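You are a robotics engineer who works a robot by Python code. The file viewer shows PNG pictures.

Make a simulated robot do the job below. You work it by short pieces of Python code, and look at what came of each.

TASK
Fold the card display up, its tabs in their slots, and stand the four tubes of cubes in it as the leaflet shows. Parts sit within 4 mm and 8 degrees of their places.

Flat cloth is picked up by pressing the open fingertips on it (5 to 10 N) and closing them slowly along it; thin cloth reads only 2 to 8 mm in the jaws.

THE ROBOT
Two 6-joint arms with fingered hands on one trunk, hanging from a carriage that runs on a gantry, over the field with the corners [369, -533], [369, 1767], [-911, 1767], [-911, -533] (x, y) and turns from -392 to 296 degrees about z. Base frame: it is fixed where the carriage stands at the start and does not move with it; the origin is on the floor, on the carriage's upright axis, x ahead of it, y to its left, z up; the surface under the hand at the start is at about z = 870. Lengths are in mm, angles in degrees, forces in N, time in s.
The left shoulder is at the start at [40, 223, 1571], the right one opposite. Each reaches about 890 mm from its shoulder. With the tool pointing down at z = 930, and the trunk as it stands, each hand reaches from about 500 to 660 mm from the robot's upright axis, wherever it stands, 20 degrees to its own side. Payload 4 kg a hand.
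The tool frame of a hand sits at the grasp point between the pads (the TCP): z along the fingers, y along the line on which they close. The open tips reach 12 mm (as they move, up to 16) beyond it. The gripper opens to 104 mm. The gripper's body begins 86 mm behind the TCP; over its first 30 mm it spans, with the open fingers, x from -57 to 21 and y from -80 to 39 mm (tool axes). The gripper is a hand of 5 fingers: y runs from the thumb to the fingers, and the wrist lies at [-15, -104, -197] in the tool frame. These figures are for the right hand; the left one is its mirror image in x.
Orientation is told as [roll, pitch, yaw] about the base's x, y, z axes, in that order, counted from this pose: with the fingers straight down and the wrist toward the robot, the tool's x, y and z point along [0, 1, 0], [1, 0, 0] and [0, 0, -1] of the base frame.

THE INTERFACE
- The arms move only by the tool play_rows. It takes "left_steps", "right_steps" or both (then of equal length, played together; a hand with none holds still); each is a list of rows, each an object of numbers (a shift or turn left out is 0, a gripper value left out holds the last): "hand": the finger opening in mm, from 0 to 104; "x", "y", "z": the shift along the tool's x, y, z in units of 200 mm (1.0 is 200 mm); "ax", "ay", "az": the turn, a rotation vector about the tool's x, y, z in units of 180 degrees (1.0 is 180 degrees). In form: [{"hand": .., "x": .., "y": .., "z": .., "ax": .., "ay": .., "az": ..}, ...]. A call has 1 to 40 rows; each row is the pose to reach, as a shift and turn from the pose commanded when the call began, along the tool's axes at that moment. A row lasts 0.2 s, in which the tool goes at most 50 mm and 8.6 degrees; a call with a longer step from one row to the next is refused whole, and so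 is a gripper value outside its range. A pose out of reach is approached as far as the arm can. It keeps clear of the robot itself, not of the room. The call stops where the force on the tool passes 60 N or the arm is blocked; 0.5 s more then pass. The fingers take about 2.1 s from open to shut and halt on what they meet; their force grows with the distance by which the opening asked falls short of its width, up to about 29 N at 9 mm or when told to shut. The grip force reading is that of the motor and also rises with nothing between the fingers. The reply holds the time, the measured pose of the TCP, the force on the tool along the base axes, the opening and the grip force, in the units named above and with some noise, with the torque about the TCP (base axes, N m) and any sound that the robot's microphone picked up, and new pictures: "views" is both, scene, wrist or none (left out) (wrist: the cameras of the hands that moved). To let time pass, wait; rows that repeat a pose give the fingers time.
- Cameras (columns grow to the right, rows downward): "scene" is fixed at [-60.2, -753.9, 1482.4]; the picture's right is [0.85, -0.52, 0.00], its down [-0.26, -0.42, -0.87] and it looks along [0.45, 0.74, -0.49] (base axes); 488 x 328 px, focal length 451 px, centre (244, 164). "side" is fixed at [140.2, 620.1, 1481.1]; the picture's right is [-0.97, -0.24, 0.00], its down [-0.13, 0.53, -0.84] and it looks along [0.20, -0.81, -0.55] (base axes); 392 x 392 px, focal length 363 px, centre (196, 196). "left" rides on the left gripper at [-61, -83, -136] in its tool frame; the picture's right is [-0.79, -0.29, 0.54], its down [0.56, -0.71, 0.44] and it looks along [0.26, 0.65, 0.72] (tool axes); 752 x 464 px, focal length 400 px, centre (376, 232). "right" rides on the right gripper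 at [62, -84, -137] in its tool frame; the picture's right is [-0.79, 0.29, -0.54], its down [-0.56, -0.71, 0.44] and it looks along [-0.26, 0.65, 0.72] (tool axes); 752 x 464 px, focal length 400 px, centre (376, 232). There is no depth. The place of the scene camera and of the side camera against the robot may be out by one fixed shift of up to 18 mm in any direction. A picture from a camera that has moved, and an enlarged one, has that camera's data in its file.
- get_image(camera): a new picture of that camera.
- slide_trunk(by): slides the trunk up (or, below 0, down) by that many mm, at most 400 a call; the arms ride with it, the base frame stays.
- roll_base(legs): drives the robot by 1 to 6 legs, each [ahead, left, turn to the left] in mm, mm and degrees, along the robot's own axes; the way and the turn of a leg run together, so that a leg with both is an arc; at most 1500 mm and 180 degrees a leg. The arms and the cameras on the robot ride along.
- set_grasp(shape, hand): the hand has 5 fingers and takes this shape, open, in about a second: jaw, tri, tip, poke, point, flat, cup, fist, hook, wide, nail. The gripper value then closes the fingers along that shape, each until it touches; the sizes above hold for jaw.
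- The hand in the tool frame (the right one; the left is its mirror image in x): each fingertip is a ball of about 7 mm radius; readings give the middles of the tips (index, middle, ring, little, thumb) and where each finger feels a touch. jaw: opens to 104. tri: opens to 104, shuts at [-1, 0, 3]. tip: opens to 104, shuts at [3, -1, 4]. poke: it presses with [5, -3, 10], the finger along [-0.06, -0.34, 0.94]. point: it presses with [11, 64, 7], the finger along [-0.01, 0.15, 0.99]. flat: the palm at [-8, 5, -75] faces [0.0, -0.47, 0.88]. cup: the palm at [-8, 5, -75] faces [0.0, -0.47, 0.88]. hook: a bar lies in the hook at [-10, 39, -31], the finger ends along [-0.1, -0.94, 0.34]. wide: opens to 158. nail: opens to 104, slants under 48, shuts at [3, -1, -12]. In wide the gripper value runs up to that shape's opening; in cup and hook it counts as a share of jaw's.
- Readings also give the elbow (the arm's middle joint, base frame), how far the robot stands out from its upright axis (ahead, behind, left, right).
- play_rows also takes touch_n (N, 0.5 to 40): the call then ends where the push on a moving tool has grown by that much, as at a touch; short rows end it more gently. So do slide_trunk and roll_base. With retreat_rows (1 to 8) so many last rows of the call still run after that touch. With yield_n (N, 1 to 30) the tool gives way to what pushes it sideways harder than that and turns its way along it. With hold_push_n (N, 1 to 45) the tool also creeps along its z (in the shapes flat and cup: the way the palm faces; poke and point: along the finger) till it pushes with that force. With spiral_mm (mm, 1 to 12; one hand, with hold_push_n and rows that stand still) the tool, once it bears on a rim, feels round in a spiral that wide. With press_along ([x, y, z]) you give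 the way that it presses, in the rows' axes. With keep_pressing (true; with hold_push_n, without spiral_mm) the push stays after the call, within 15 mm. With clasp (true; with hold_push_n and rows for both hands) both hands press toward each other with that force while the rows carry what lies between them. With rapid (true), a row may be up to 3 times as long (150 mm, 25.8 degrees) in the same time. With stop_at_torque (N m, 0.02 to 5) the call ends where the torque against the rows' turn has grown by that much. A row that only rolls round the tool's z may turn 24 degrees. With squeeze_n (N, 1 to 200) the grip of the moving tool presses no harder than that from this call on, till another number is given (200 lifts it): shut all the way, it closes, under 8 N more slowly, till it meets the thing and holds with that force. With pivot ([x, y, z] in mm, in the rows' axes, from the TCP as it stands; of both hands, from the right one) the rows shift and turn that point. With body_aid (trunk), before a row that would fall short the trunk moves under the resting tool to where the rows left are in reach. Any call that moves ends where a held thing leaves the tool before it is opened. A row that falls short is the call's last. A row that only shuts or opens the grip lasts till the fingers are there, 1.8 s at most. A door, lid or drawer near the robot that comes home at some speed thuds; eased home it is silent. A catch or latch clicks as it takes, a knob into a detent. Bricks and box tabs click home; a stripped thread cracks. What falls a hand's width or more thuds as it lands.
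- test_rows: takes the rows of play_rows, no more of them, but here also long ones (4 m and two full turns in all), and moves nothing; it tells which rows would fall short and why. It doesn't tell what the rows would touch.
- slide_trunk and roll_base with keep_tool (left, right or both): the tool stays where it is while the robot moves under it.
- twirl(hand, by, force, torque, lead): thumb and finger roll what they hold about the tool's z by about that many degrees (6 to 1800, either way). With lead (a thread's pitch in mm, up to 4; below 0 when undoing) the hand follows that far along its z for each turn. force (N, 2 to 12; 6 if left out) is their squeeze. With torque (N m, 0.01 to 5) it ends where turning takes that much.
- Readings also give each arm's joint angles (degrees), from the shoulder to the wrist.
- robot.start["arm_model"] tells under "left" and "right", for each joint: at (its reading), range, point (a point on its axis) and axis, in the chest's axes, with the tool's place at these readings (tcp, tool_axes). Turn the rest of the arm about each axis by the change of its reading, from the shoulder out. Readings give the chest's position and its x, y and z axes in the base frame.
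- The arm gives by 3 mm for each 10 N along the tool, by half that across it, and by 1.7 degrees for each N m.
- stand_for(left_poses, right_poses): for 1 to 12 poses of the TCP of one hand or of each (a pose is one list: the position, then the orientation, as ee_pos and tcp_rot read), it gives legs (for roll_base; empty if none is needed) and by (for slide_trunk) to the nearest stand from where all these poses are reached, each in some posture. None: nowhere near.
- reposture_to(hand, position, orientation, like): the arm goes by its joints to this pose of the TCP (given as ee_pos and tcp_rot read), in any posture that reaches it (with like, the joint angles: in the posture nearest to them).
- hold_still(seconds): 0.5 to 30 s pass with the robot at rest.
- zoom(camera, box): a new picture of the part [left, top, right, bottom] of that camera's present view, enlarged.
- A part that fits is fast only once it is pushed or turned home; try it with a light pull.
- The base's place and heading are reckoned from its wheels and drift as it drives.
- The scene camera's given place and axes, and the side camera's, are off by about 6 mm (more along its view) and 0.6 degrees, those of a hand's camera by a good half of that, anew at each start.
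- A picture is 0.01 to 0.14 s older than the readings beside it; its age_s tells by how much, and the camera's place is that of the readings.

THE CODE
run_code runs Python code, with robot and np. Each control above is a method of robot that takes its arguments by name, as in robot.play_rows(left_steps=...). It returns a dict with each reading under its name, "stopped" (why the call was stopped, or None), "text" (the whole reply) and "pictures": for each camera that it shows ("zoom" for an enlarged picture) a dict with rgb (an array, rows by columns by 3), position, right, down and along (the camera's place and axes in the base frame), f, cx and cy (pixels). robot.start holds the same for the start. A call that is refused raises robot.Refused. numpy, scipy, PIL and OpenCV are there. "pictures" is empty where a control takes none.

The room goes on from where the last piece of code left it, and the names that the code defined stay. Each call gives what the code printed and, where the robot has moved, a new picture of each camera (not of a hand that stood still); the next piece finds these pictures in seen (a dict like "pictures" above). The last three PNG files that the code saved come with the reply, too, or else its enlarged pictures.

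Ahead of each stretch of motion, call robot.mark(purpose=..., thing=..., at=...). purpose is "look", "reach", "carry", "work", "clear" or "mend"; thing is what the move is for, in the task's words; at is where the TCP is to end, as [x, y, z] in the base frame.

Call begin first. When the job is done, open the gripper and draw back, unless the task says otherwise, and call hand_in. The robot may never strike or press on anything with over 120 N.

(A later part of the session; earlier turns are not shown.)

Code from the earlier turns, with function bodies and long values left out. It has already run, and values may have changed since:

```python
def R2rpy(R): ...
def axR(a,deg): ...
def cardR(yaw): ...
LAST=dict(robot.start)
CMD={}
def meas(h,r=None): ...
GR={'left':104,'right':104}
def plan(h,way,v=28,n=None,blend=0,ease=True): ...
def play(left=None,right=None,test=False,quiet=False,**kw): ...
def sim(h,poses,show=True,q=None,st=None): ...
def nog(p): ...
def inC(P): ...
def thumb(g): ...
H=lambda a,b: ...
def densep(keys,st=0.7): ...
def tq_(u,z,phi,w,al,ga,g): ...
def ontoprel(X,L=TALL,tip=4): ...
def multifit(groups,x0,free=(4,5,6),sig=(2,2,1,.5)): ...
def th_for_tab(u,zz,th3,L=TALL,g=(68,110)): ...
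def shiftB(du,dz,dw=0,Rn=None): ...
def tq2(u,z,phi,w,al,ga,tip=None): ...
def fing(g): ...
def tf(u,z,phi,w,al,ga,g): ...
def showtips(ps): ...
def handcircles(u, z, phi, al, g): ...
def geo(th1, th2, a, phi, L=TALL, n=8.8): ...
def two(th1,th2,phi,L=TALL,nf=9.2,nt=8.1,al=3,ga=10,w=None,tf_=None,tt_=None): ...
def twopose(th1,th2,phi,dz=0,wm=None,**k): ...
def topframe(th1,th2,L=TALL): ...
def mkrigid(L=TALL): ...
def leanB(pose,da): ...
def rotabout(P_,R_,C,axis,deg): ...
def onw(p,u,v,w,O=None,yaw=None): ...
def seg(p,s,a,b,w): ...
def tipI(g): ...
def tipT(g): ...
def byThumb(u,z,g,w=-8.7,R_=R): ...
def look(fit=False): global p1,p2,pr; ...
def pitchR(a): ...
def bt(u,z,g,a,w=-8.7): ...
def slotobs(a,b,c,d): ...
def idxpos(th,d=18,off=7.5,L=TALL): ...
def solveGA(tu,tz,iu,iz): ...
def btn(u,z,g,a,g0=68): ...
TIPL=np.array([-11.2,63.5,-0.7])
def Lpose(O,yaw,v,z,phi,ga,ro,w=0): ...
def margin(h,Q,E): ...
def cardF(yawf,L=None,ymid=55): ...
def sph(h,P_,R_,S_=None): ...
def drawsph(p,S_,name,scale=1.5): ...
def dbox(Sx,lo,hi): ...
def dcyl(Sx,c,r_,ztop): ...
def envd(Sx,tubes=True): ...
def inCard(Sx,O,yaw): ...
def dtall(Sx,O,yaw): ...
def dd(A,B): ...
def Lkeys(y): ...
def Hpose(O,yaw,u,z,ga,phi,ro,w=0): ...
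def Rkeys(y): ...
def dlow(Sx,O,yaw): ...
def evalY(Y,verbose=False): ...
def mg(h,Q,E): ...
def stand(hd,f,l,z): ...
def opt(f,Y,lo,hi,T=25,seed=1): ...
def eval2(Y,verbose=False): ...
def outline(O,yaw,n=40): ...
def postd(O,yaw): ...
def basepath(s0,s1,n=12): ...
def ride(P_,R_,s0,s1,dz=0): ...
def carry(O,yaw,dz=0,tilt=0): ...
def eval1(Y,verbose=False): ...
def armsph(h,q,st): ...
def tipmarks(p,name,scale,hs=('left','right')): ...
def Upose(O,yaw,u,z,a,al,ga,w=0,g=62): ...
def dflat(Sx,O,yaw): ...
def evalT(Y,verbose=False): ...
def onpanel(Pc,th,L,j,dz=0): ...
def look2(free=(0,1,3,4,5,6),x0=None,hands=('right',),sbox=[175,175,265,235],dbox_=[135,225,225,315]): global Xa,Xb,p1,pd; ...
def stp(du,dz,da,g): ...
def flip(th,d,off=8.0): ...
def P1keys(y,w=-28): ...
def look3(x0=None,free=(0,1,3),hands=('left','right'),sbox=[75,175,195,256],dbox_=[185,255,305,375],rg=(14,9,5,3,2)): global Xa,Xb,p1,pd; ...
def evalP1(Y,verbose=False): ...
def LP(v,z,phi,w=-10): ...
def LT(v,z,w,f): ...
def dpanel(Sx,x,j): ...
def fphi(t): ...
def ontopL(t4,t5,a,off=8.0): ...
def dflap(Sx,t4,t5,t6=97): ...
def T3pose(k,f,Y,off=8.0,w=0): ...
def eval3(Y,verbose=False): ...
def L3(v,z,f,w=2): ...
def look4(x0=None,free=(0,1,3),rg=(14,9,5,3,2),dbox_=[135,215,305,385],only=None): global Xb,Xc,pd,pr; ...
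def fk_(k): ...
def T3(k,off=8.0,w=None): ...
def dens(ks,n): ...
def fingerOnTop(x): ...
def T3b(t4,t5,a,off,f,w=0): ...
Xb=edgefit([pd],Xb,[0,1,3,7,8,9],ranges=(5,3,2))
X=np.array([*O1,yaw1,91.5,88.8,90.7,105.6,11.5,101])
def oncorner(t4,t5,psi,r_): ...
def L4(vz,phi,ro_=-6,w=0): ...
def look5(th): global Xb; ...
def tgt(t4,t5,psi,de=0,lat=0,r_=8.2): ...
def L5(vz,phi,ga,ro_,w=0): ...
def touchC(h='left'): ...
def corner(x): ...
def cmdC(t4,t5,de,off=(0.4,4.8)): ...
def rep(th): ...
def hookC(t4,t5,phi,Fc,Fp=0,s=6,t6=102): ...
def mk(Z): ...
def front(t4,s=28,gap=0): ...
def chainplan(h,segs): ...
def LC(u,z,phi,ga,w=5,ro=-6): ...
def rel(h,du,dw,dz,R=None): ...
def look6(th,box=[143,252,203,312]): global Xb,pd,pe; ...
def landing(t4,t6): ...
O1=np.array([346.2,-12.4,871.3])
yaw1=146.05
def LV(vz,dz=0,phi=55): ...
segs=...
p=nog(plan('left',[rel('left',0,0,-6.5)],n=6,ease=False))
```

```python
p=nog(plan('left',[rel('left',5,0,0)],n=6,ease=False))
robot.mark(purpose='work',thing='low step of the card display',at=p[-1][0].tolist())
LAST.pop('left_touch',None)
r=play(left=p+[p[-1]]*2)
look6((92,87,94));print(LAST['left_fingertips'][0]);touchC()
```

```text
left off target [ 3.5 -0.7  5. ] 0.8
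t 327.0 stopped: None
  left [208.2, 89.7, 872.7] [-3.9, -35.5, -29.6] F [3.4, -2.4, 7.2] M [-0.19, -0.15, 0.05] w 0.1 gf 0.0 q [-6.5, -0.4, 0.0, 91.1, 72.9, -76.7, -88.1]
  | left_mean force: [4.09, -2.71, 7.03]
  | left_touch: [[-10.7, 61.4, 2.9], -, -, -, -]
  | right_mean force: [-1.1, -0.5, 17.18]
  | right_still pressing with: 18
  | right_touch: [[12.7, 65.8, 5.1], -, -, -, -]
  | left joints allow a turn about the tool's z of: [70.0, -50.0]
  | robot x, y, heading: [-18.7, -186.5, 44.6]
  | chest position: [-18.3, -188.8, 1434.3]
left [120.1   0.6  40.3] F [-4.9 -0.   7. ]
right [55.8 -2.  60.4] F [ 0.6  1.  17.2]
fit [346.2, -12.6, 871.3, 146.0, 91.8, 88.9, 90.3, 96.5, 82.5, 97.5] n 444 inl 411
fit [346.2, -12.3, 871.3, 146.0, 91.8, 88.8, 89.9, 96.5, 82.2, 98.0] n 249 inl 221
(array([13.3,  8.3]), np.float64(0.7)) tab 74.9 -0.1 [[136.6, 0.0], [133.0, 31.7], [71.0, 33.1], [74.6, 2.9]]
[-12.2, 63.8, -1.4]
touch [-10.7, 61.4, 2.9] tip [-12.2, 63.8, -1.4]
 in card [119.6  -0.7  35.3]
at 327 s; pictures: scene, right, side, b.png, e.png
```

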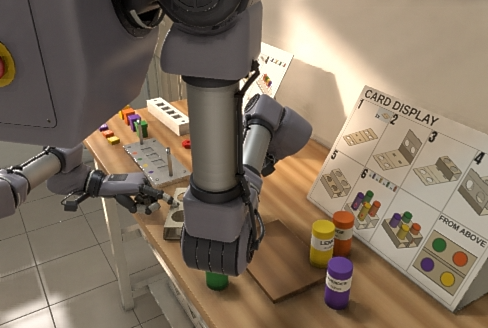

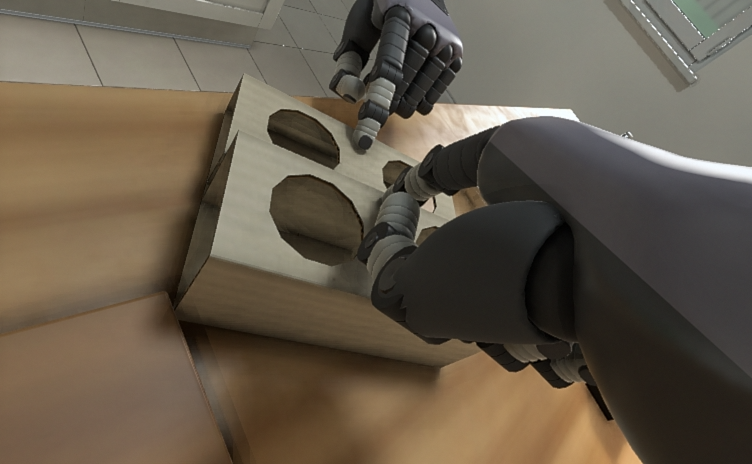

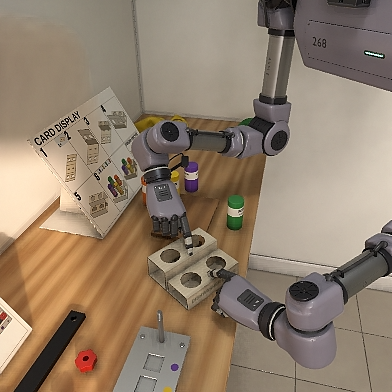

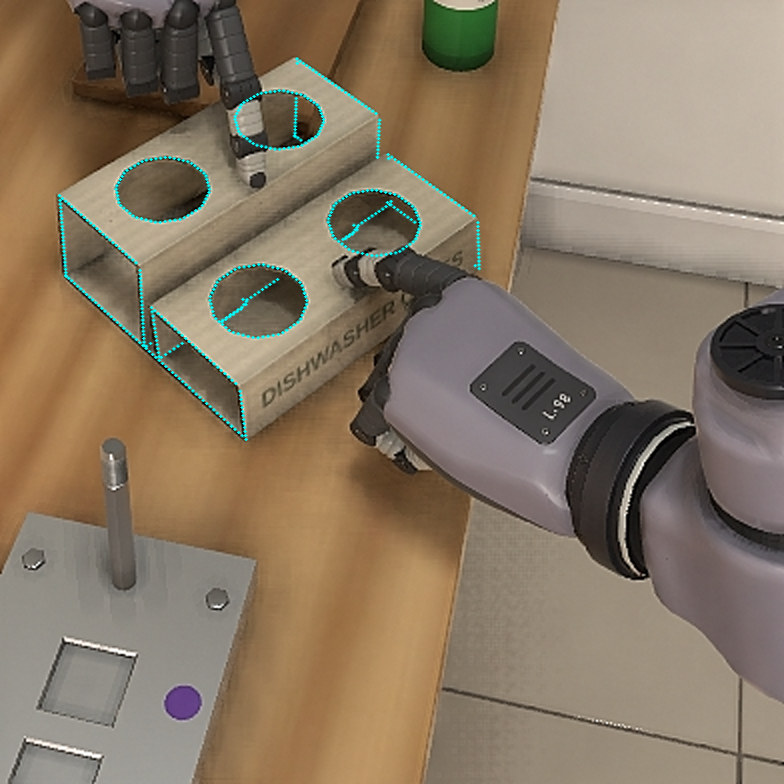

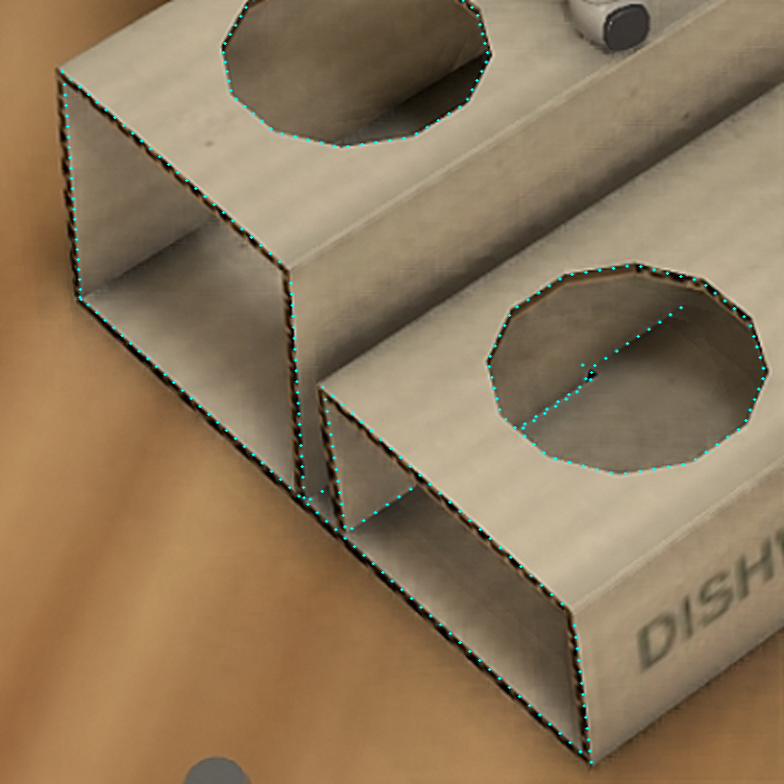

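```python
p=nog(plan('left',[rel('left',3,0,1)],n=4,ease=False))
LAST.pop('left_touch',None)
r=play(left=p+[p[-1]]*2)
look6((92,87,94));print(LAST['left_fingertips'][0]);touchC()
```

```text
left off target [-0.8  0.4 -1.6] 0.1
t 328.7 stopped: None
  left [204.9, 91.8, 872.1] [-3.9, -35.5, -29.7] F [2.2, -2.3, 7.8] M [-0.21, -0.25, -0.03] w 0.1 gf 0.1 q [-6.6, 0.1, 0.0, 91.5, 73.4, -76.8, -87.9]
  | left_mean force: [2.81, -2.48, 7.38]
  | left_touch: [[-11.0, 60.3, 3.7], -, -, -, -]
  | right_mean force: [-1.09, -0.2, 18.09]
  | right_still pressing with: 18
  | right_touch: [[13.8, 66.1, 5.3], -, -, -, -]
  | left joints allow a turn about the tool's z of: [70.0, -50.0]
  | robot x, y, heading: [-18.8, -186.5, 44.6]
  | chest position: [-18.5, -188.7, 1434.4]
left [123.   -0.8  36.7] F [-3.7  0.5  7.4]
right [56.6 -2.3 60.7] F [ 0.8  0.8 18.1]
fit [345.9, -12.4, 871.3, 146.0, 91.6, 89.0, 90.3, 96.8, 81.9, 97.8] n 448 inl 413
fit [346.1, -12.2, 871.3, 146.0, 91.8, 88.8, 89.9, 96.5, 82.2, 98.1] n 249 inl 223
(array([10.3,  4.8]), np.float64(-0.6)) tab 74.9 -0.0 [[136.6, 0.0], [133.0, 31.7], [71.0, 33.2], [74.6, 3.0]]
[-10.5, 63.0, 1.5]
touch [-11.0, 60.3, 3.7] tip [-10.5, 63.0, 1.5]
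 in card [123.9  -0.1  33.4]
at 329 s; pictures: scene, right, left, side, b.png, e.png
```

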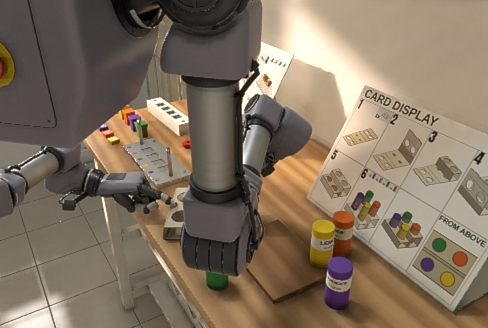

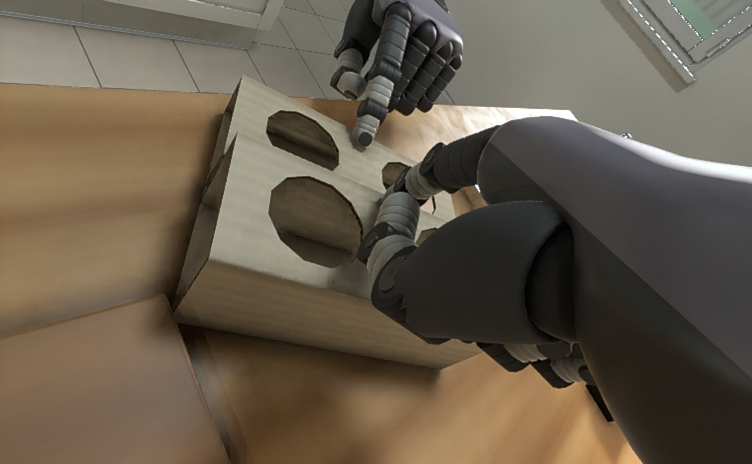

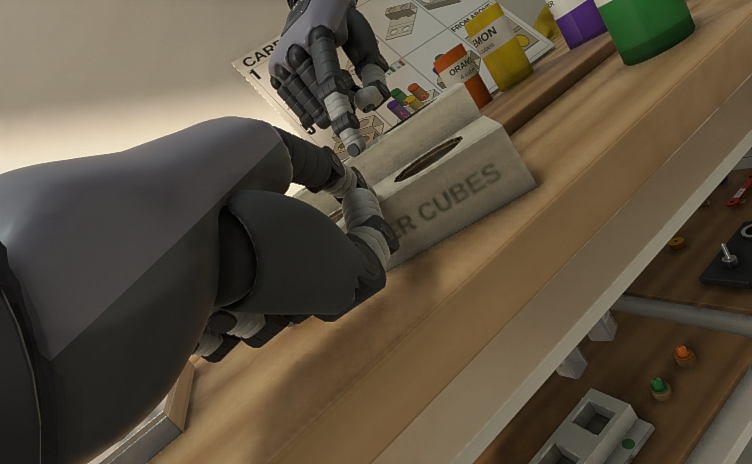

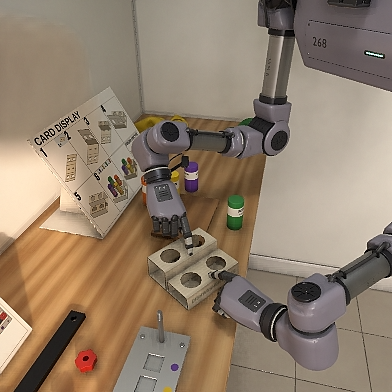

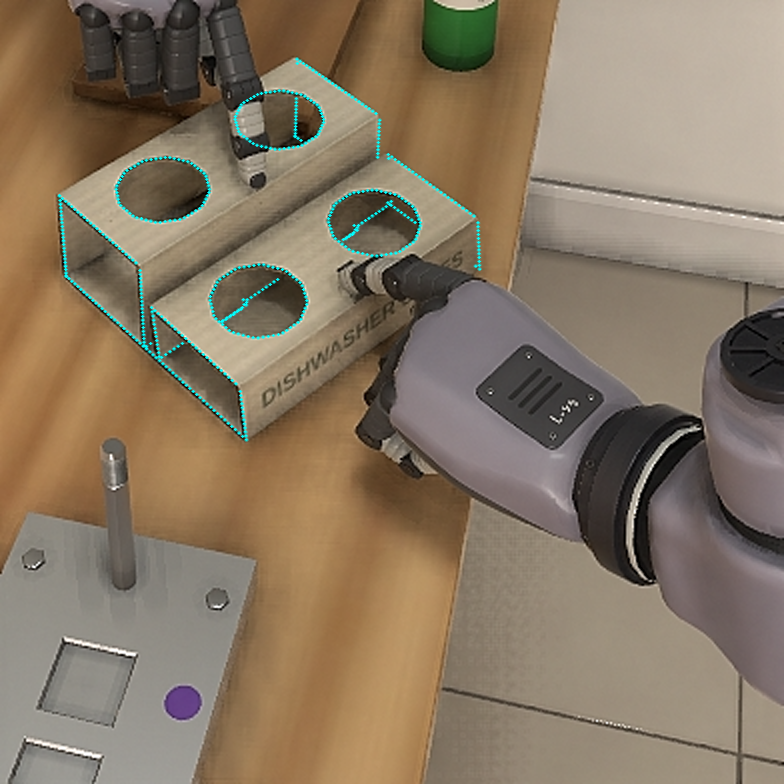

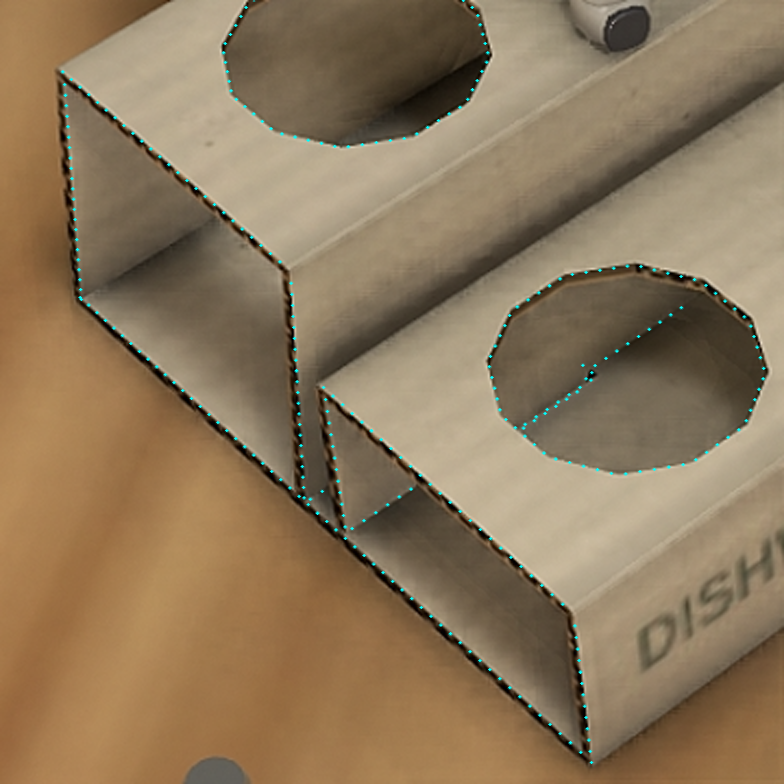

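```python
def rollL(dphi,du,dz):
    P_,R_=CMD['left'];tip=P_+R_@TIPL;Rn=cardR(yaw1+180-3)@axR([0,1,0],dphi)@cardR(yaw1+180-3).T@R_
    return (tip+cardR(yaw1)@np.array([du,0,dz],float)-Rn@TIPL,Rn,GR['left'])
w_=rollL(-9,4,0);print(R2rpy(w_[1]),R2rpy(L5((0,0),46,-3,-6)[1]));S=sph('left',w_[0],w_[1]);print(envd(S)['table'].min(),dflap(S[1:],96,82,98).min());sim('left',[w_])
p=nog(plan('left',[w_],n=6,ease=False))
LAST.pop('left_touch',None)
r=play(left=p+[p[-1]]*2)
look6((93,86,95));print(LAST['left_fingertips'][0]);touchC()
```

```text
[ -5.5 -44.4 -28.6] [ -5.8 -43.7 -28.6]
13.069744377464833 11.879418136217552
[[ -4   3  81  87 -77 -97   0  14]]
left off target [-3.1  2.7 -0.6] 0.2
t 331.0 stopped: None
  left [204.6, 92.3, 865.5] [-5.7, -44.4, -28.5] F [1.7, -1.3, 7.9] M [-0.21, -0.22, -0.02] w 96.2 gf 0.1 q [-3.9, 3.4, 0.0, 81.1, 87.7, -76.9, -97.1]
  | left_mean force: [1.01, -1.91, 9.0]
  | left_touch: [[-11.6, 58.4, 2.7], -, -, -, -]
  | right_mean force: [-1.1, -0.34, 17.45]
  | right_still pressing with: 18
  | right_touch: [[14.3, 66.2, 5.0], -, -, -, -]
  | left joints allow a turn about the tool's z of: [80.0, -60.0]
  | robot x, y, heading: [-18.8, -186.5, 44.6]
  | chest position: [-18.7, -188.5, 1434.3]
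left [131.1  -1.   38.6] F [-1.9  1.   9. ]
right [56.5 -2.3 60.6] F [ 0.7  0.9 17.4]
fit [346.1, -12.5, 871.3, 146.0, 91.8, 88.9, 90.3, 85.7, 91.3, 96.6] n 445 inl 412
fit [346.3, -12.4, 871.3, 146.0, 92.1, 88.5, 89.9, 85.5, 91.4, 97.0] n 237 inl 219
(array([8.3, 6.4]), np.float64(-0.9)) tab 79.4 1.8 [[136.6, 0.0], [139.1, 31.8], [77.2, 35.2], [79.2, 4.8]]
[-11.0, 62.5, 0.1]
touch [-11.6, 58.4, 2.7] tip [-11.0, 62.5, 0.1]
 in card [132.2  -0.1  34. ]
at 331 s; pictures: scene, left, side, b.png, e.png
```

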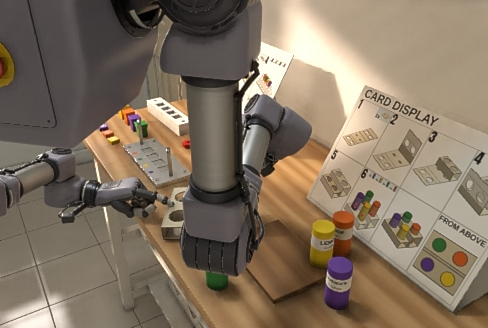

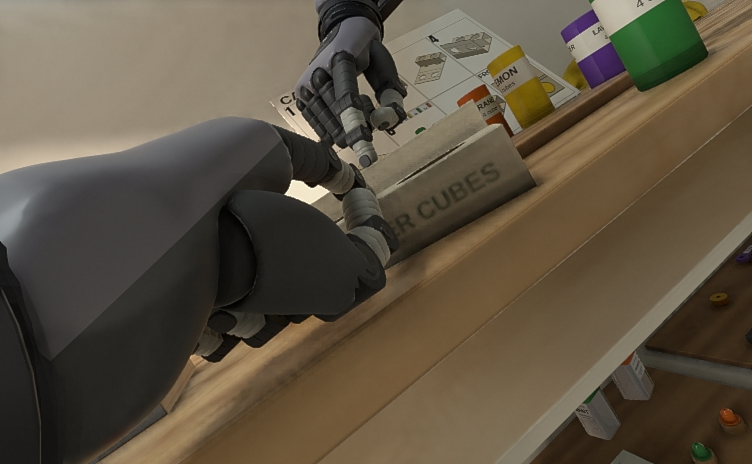

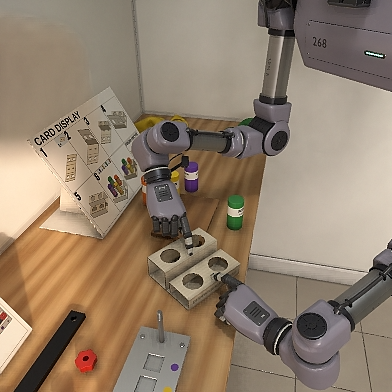

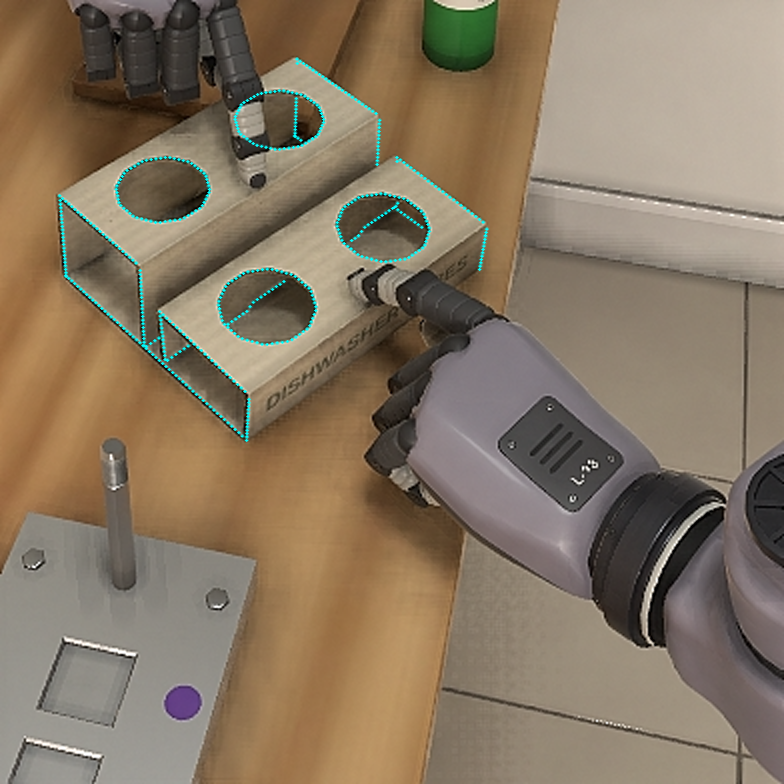

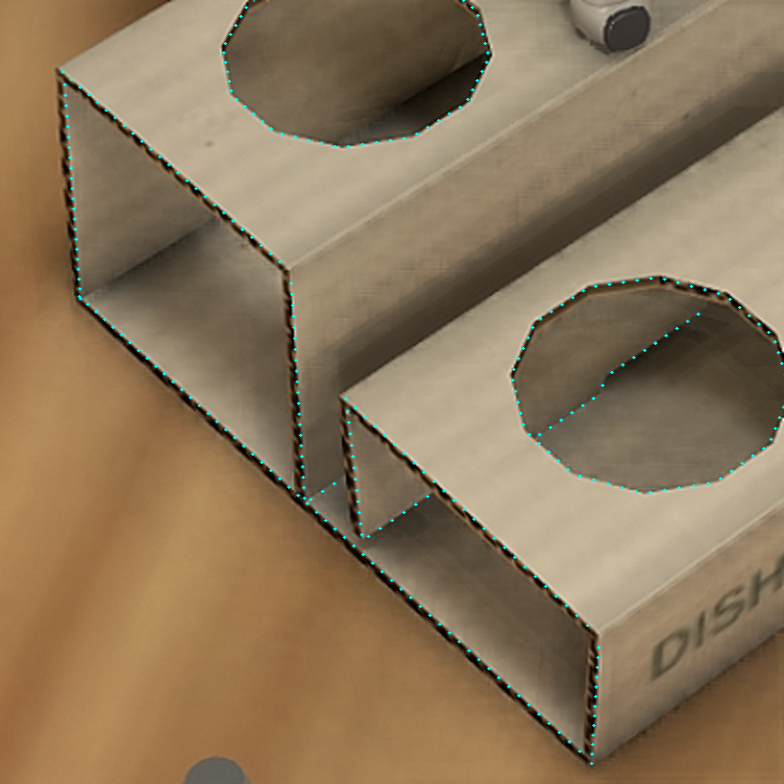

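```python
segs=[([rollL(1,-1,12),rollL(4,-17,12),rollL(4,-20,6)],dict(v=6,blend=4)),([rollL(4,-20,0.5)],dict(n=3,ease=False)),([rollL(4,-20,0.5)],dict(n=1,ease=False)),([rollL(4,-14,0.5)],dict(n=5,ease=False))]
p=nog(chainplan('left',segs));print(len(p))
robot.mark(purpose='mend',thing='low step of the card display',at=p[-1][0].tolist())
LAST.pop('left_touch',None)
r=play(left=p+[p[-1]]*2)
look6((78,99,90));print(LAST['left_fingertips'][0]);touchC()
```

```text
17
left off target [-2.3  1.1 -2.8] 0.5
t 335.3 stopped: None
  left [214.5, 84.8, 867.0] [-4.9, -40.0, -29.0] F [1.3, -1.6, 6.3] M [-0.13, -0.19, -0.03] w 0.3 gf 0.0 q [-4.9, 0.3, 0.0, 85.7, 79.2, -76.1, -92.6]
  | left_mean force: [1.48, -1.74, 4.34]
  | left_touch: [[-10.8, 61.9, 3.0], -, -, -, -]
  | right_mean force: [-0.54, -0.72, 17.55]
  | right_still pressing with: 18
  | right_touch: [[15.0, 66.1, 4.9], -, -, -, -]
  | left joints allow a turn about the tool's z of: [80.0, -50.0]
  | robot x, y, heading: [-18.7, -186.5, 44.6]
  | chest position: [-18.6, -188.7, 1434.3]
left [113.4   0.8  39.7] F [-2.2  0.6  4.3]
right [55.9 -2.2 60.7] F [ 0.   0.9 17.6]
fit [345.5, -12.1, 871.3, 146.0, 90.8, 89.9, 90.3, 96.4, 81.0, 95.7] n 423 inl 382
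fit [346.2, -12.2, 871.3, 146.0, 91.8, 88.8, 89.8, 94.7, 82.7, 105.9] n 245 inl 218
(array([21. ,  6.9]), np.float64(1.0)) tab 79.7 2.1 [[136.6, 0.0], [134.0, 31.8], [72.1, 34.6], [79.1, 5.0]]
[-12.3, 66.0, -1.0]
touch [-10.8, 61.9, 3.0] tip [-12.3, 66.0, -1.0]
 in card [114.   -0.3  33.9]
at 335 s; pictures: scene, right, left, side, b.png, e.png
```

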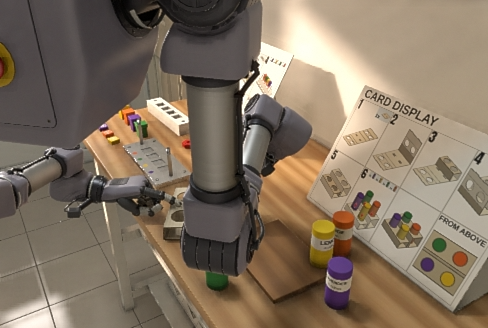

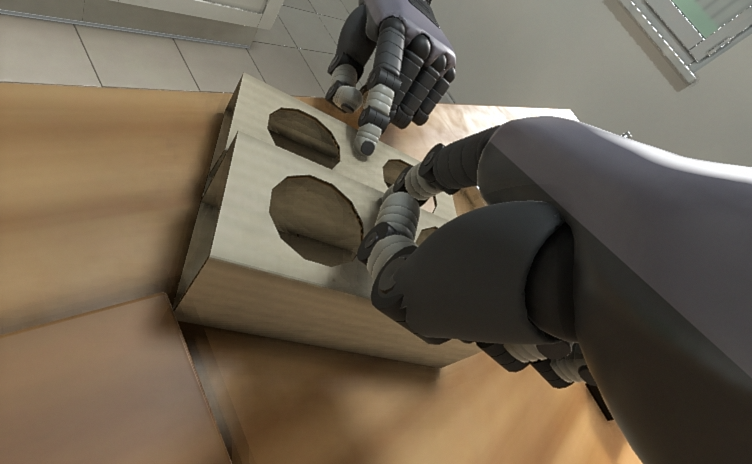

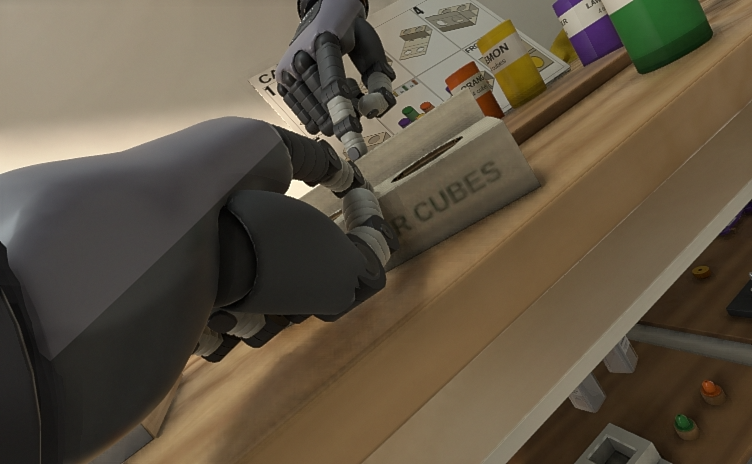

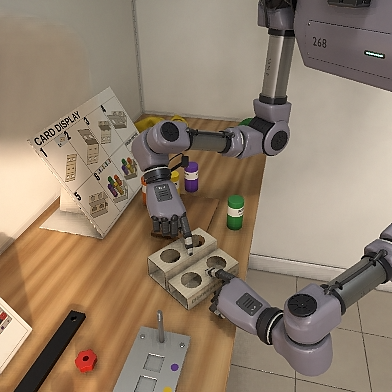

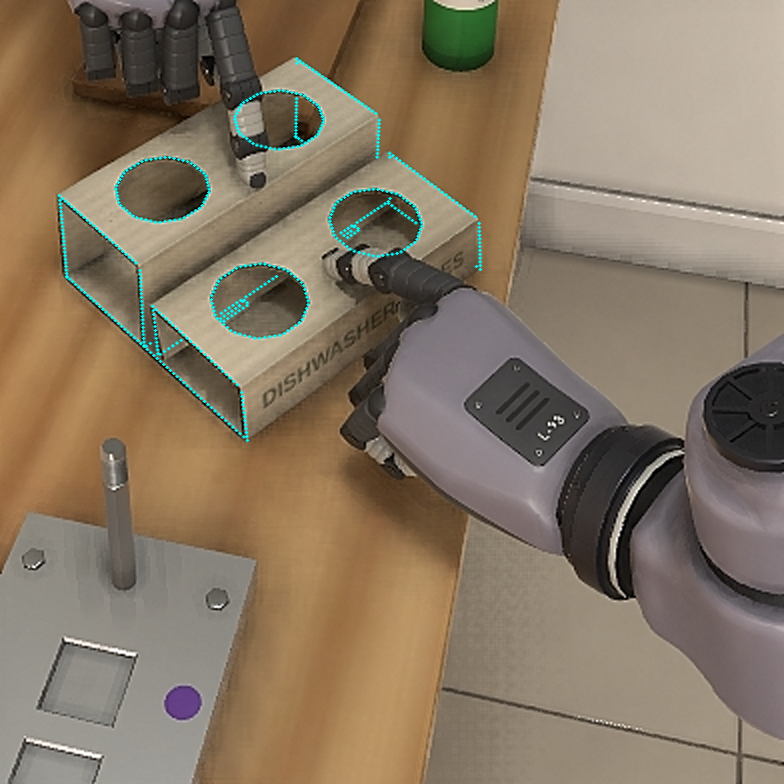

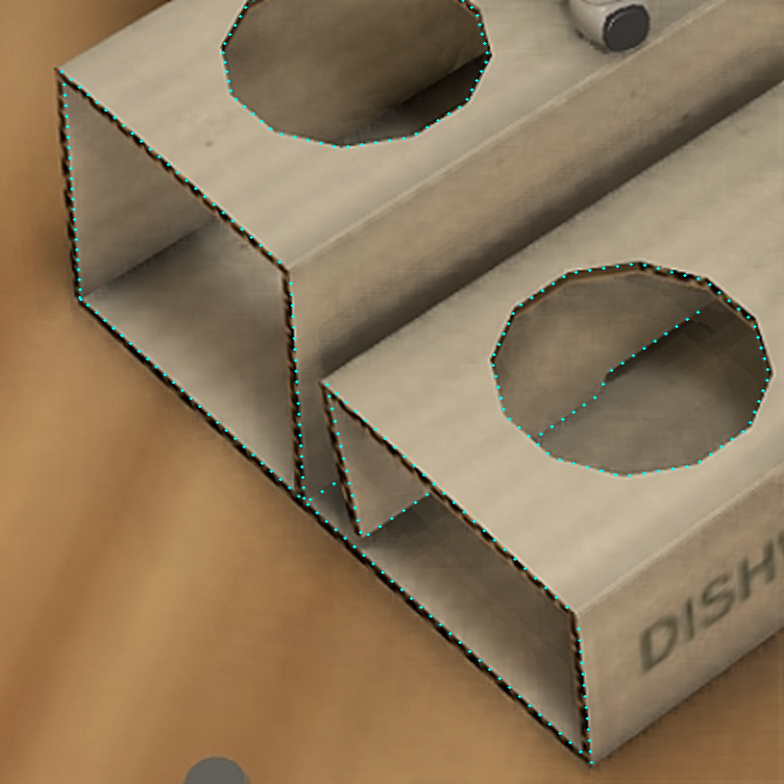

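```python
p=nog(chainplan('left',[([rel('left',.5,0,-2.5)],dict(n=2,ease=False)),([rel('left',11,0,-2.5)],dict(n=7,ease=False))]))
LAST.pop('left_touch',None)
r=play(left=p+[p[-1]]*2)
look6((77,100,89));print(LAST['left_fingertips'][0]);touchC()
```

```text
left off target [-2.8  2.7  0.4] 0.4
t 338.0 stopped: None
  left [204.9, 92.5, 867.7] [-4.9, -40.8, -29.0] F [0.0, -1.9, 11.0] M [-0.33, -0.38, -0.05] w 0.3 gf 0.0 q [-5.1, 2.0, 0.0, 85.5, 81.8, -76.3, -93.2]
  | left_mean force: [0.41, -1.13, 10.79]
  | left_touch: [[-11.1, 60.1, 4.0], -, -, -, -]
  | right_mean force: [-1.12, -0.17, 17.97]
  | right_still pressing with: 18
  | right_touch: [[14.3, 66.0, 4.5], -, -, -, -]
  | left joints allow a turn about the tool's z of: [80.0, -60.0]
  | robot x, y, heading: [-18.8, -186.5, 44.6]
  | chest position: [-18.7, -188.4, 1434.3]
left [127.4  -2.   37.5] F [-1.   0.7 10.8]
right [55.9 -1.9 61.5] F [ 0.8  0.8 18. ]
fit [346.2, -12.6, 871.3, 146.0, 92.1, 88.4, 90.3, 71.2, 104.3, 85.7] n 437 inl 403
fit [346.4, -12.5, 871.3, 146.0, 92.3, 88.3, 89.9, 71.1, 104.4, 86.1] n 226 inl 206
(array([19.9,  5.8]), np.float64(-1.8)) tab 80.2 2.0 [[136.6, 0.0], [146.9, 30.2], [85.1, 35.0], [80.7, 4.9]]
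[-10.2, 63.0, 0.9]
touch [-11.1, 60.1, 4.0] tip [-10.2, 63.0, 0.9]
 in card [127.5  -0.8  33.4]
at 338 s; pictures: scene, right, left, side, b.png, e.png
```

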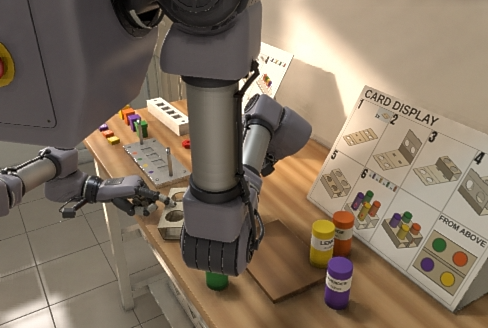

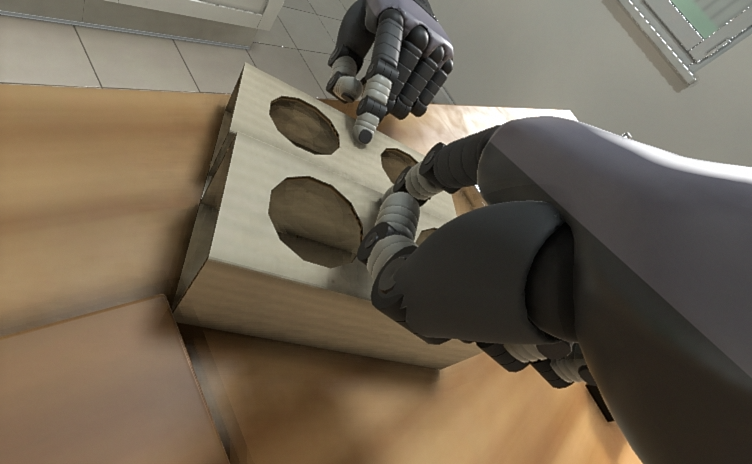

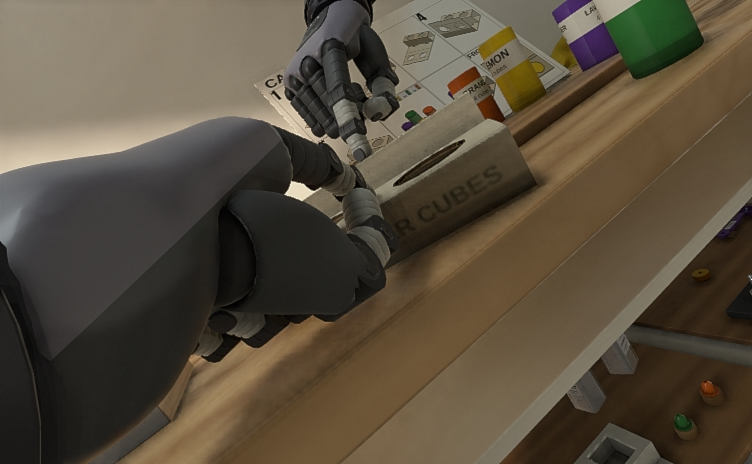

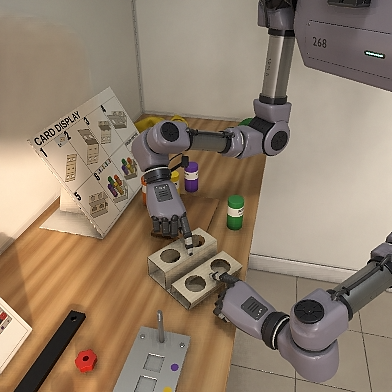

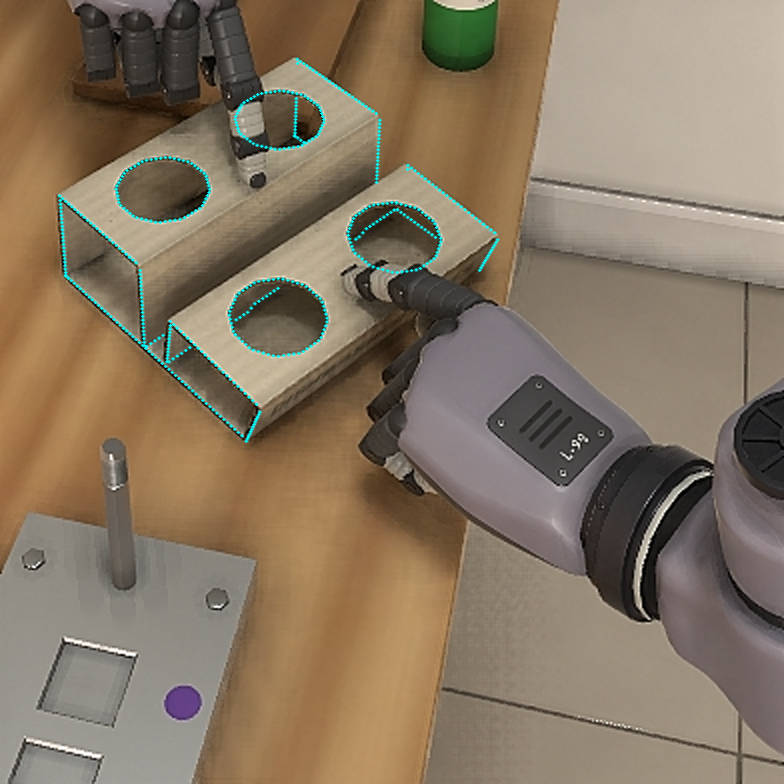

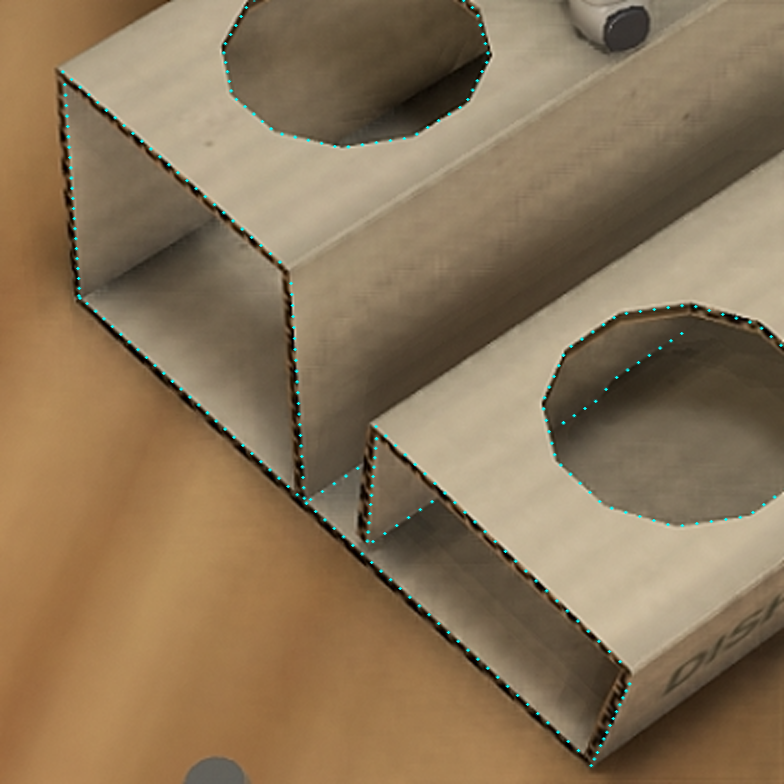

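```python
print(inC(CMD['left'][0]+CMD['left'][1]@TIPL))
way=[LC(125,52,51,-3,1),LC(142,58,53,-3,1),LC(159,47,55,-3,1),LC(159,31,55,-3,1)]
p=nog(plan('left',way,v=9,blend=5));print(len(p))
robot.mark(purpose='reach',thing='low step of the card display',at=p[-1][0].tolist())
LAST.pop('left_touch',None)
r=play(left=p+[p[-1]]*2)
look6((69,68,85),box=[143,256,209,322]);print(LAST['left_fingertips'][0]);print(inC(CMD['left'][0]+CMD['left'][1]@TIPL),inC(meas('left')[0]+meas('left')[1]@TIPL))
```

```text
[123.9  -0.4  38.5]
10
left off target [-5.   1.8 -4.7] 0.8
t 340.9 stopped: None
  left [169.7, 112.4, 860.1] [-4.6, -34.1, -29.4] F [0.3, 0.2, -0.3] M [0.0, 0.03, -0.02] w 0.3 gf 0.0 q [-7.3, 5.6, 0.0, 90.5, 77.8, -76.4, -88.7]
  | left_mean force: [-0.24, 0.09, -0.18]
  | right_mean force: [0.24, -1.16, 18.02]
  | right_still pressing with: 18
  | right_touch: [[12.8, 65.4, 5.1], -, -, -, -]
  | left joints allow a turn about the tool's z of: [70.0, -60.0]
  | robot x, y, heading: [-18.7, -186.5, 44.6]
  | chest position: [-18.8, -188.7, 1434.3]
left [163.2   1.1  24.1] F [ 0.2  0.1 -0.2]
right [56.3 -2.2 61.4] F [-0.8  0.8 18. ]
fit [345.8, -12.1, 871.3, 146.1, 91.3, 89.1, 90.3, 56.7, 67.8, 82.1] n 500 inl 478
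fit [346.1, -12.1, 871.3, 146.1, 91.6, 89.0, 89.8, 57.3, 66.7, 83.5] n 258 inl 233
(array([-7.4,  6. ]), np.float64(1.2)) tab 89.6 62.8 [[136.6, 0.0], [153.8, 26.8], [119.2, 78.2], [92.2, 64.2]]
[-10.2, 63.0, 0.9]
[163.7   2.   25.7] [163.7   2.   25.7]
at 341 s; pictures: scene, right, left, side, b.png, e.png
```

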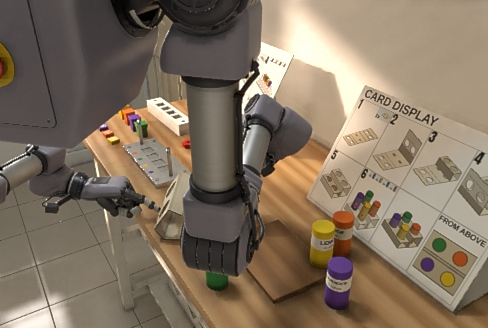

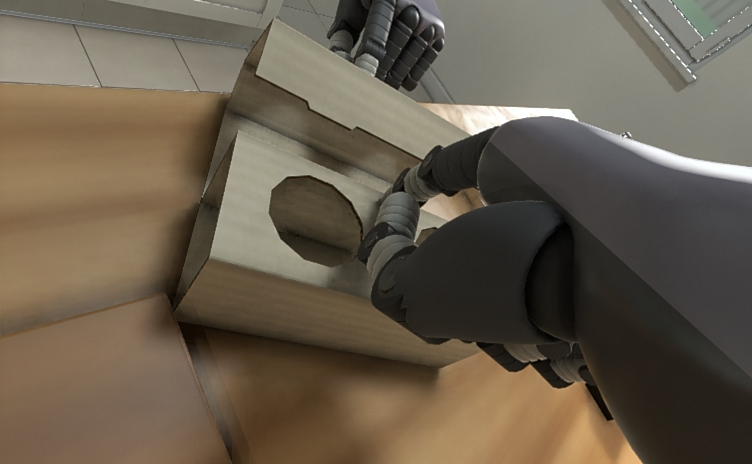

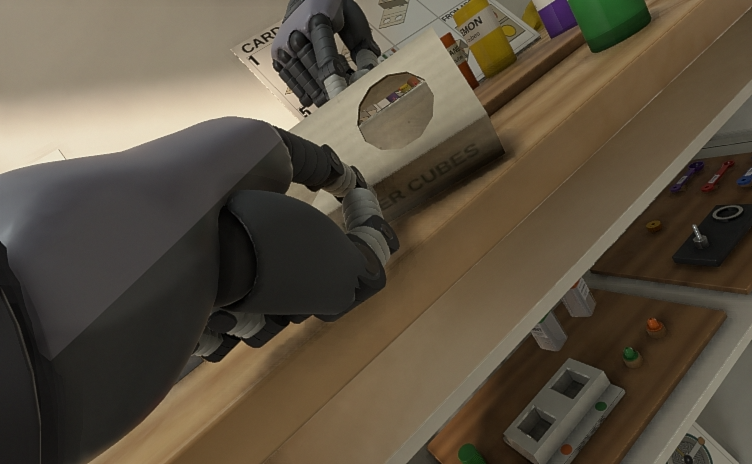

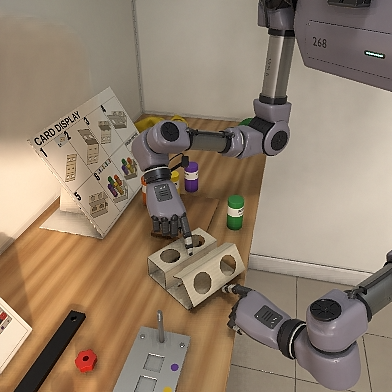

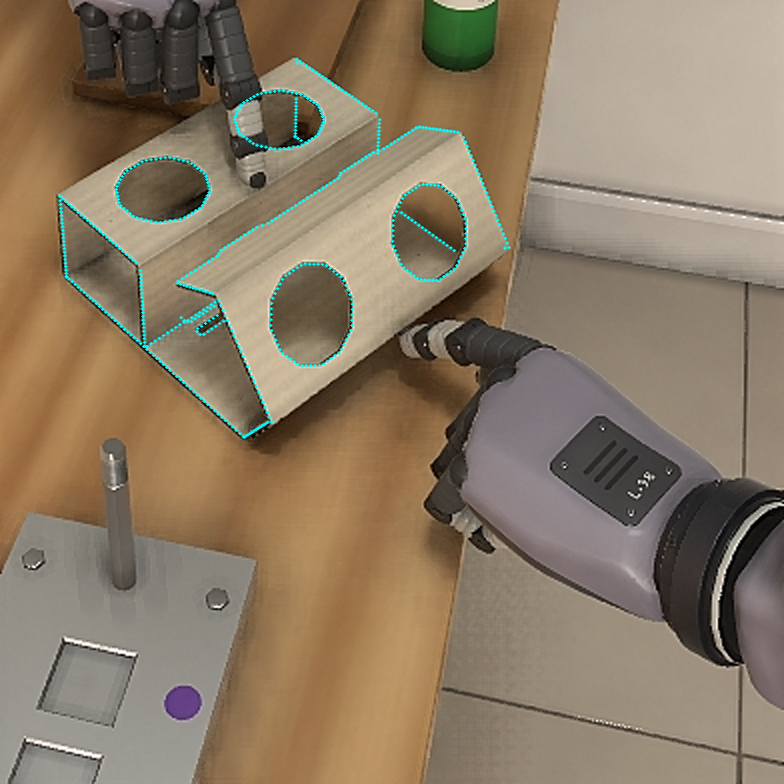

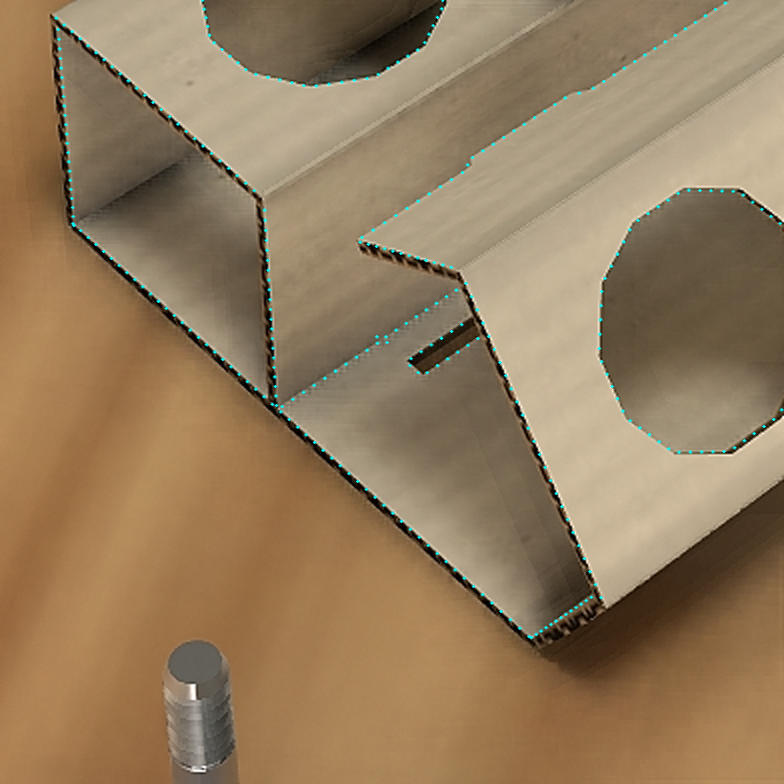

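```python
segs=[([LC(161,23,55,-3,2),LC(151,25,55,-3,2),LC(143.2,25.5,55,-3,2)],dict(v=3.2,blend=2))]
p=nog(chainplan('left',segs));print(len(p))
robot.mark(purpose='work',thing='low step of the card display',at=p[-1][0].tolist())
LAST.pop('left_touch',None)
r=play(left=p+[p[-1]]*5)
look6((86,64,86));print(LAST['left_fingertips'][0]);touchC()
```

```text
10
left off target [-0.8  2.6 -0.1] 0.1
t 344.4 stopped: None
  left [186.4, 103.5, 859.2] [-4.1, -34.7, -29.6] F [-4.6, 3.5, -0.5] M [-0.06, -0.15, -0.02] w 96.2 gf 0.0 q [-6.6, 2.8, 0.0, 89.4, 75.7, -76.3, -89.6]
  | left_mean force: [-5.47, 3.7, -0.46]
  | left_touch: [[-8.0, 68.2, 4.8], -, -, -, -]
  | right_mean force: [1.31, -1.33, 18.27]
  | right_still pressing with: 18
  | right_touch: [[13.8, 66.2, 5.0], -, -, -, -]
  | left joints allow a turn about the tool's z of: [70.0, -60.0]
  | robot x, y, heading: [-18.7, -186.5, 44.6]
  | chest position: [-18.0, -187.7, 1434.1]
left [144.8  -0.6  23.6] F [ 6.6 -0.  -0.5]
right [55.3 -1.8 61. ] F [-1.8  0.4 18.3]
fit [346.2, -12.5, 871.3, 146.0, 91.7, 88.9, 90.3, 90.8, 57.7, 85.9] n 463 inl 429
fit [346.2, -12.2, 871.3, 146.0, 91.7, 88.8, 90.1, 91.3, 56.8, 87.1] n 252 inl 208
(array([-11.8,  -2.4]), np.float64(-0.4)) tab 64.2 37.3 [[136.6, 0.0], [135.9, 31.9], [83.3, 64.7], [65.9, 39.7]]
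[-10.2, 63.0, 0.9]
touch [-8.0, 68.2, 4.8] tip [-10.2, 63.0, 0.9]
 in card [138.4  -3.   23.3]
at 344 s; pictures: scene, right, left, side, b.png, e.png
```

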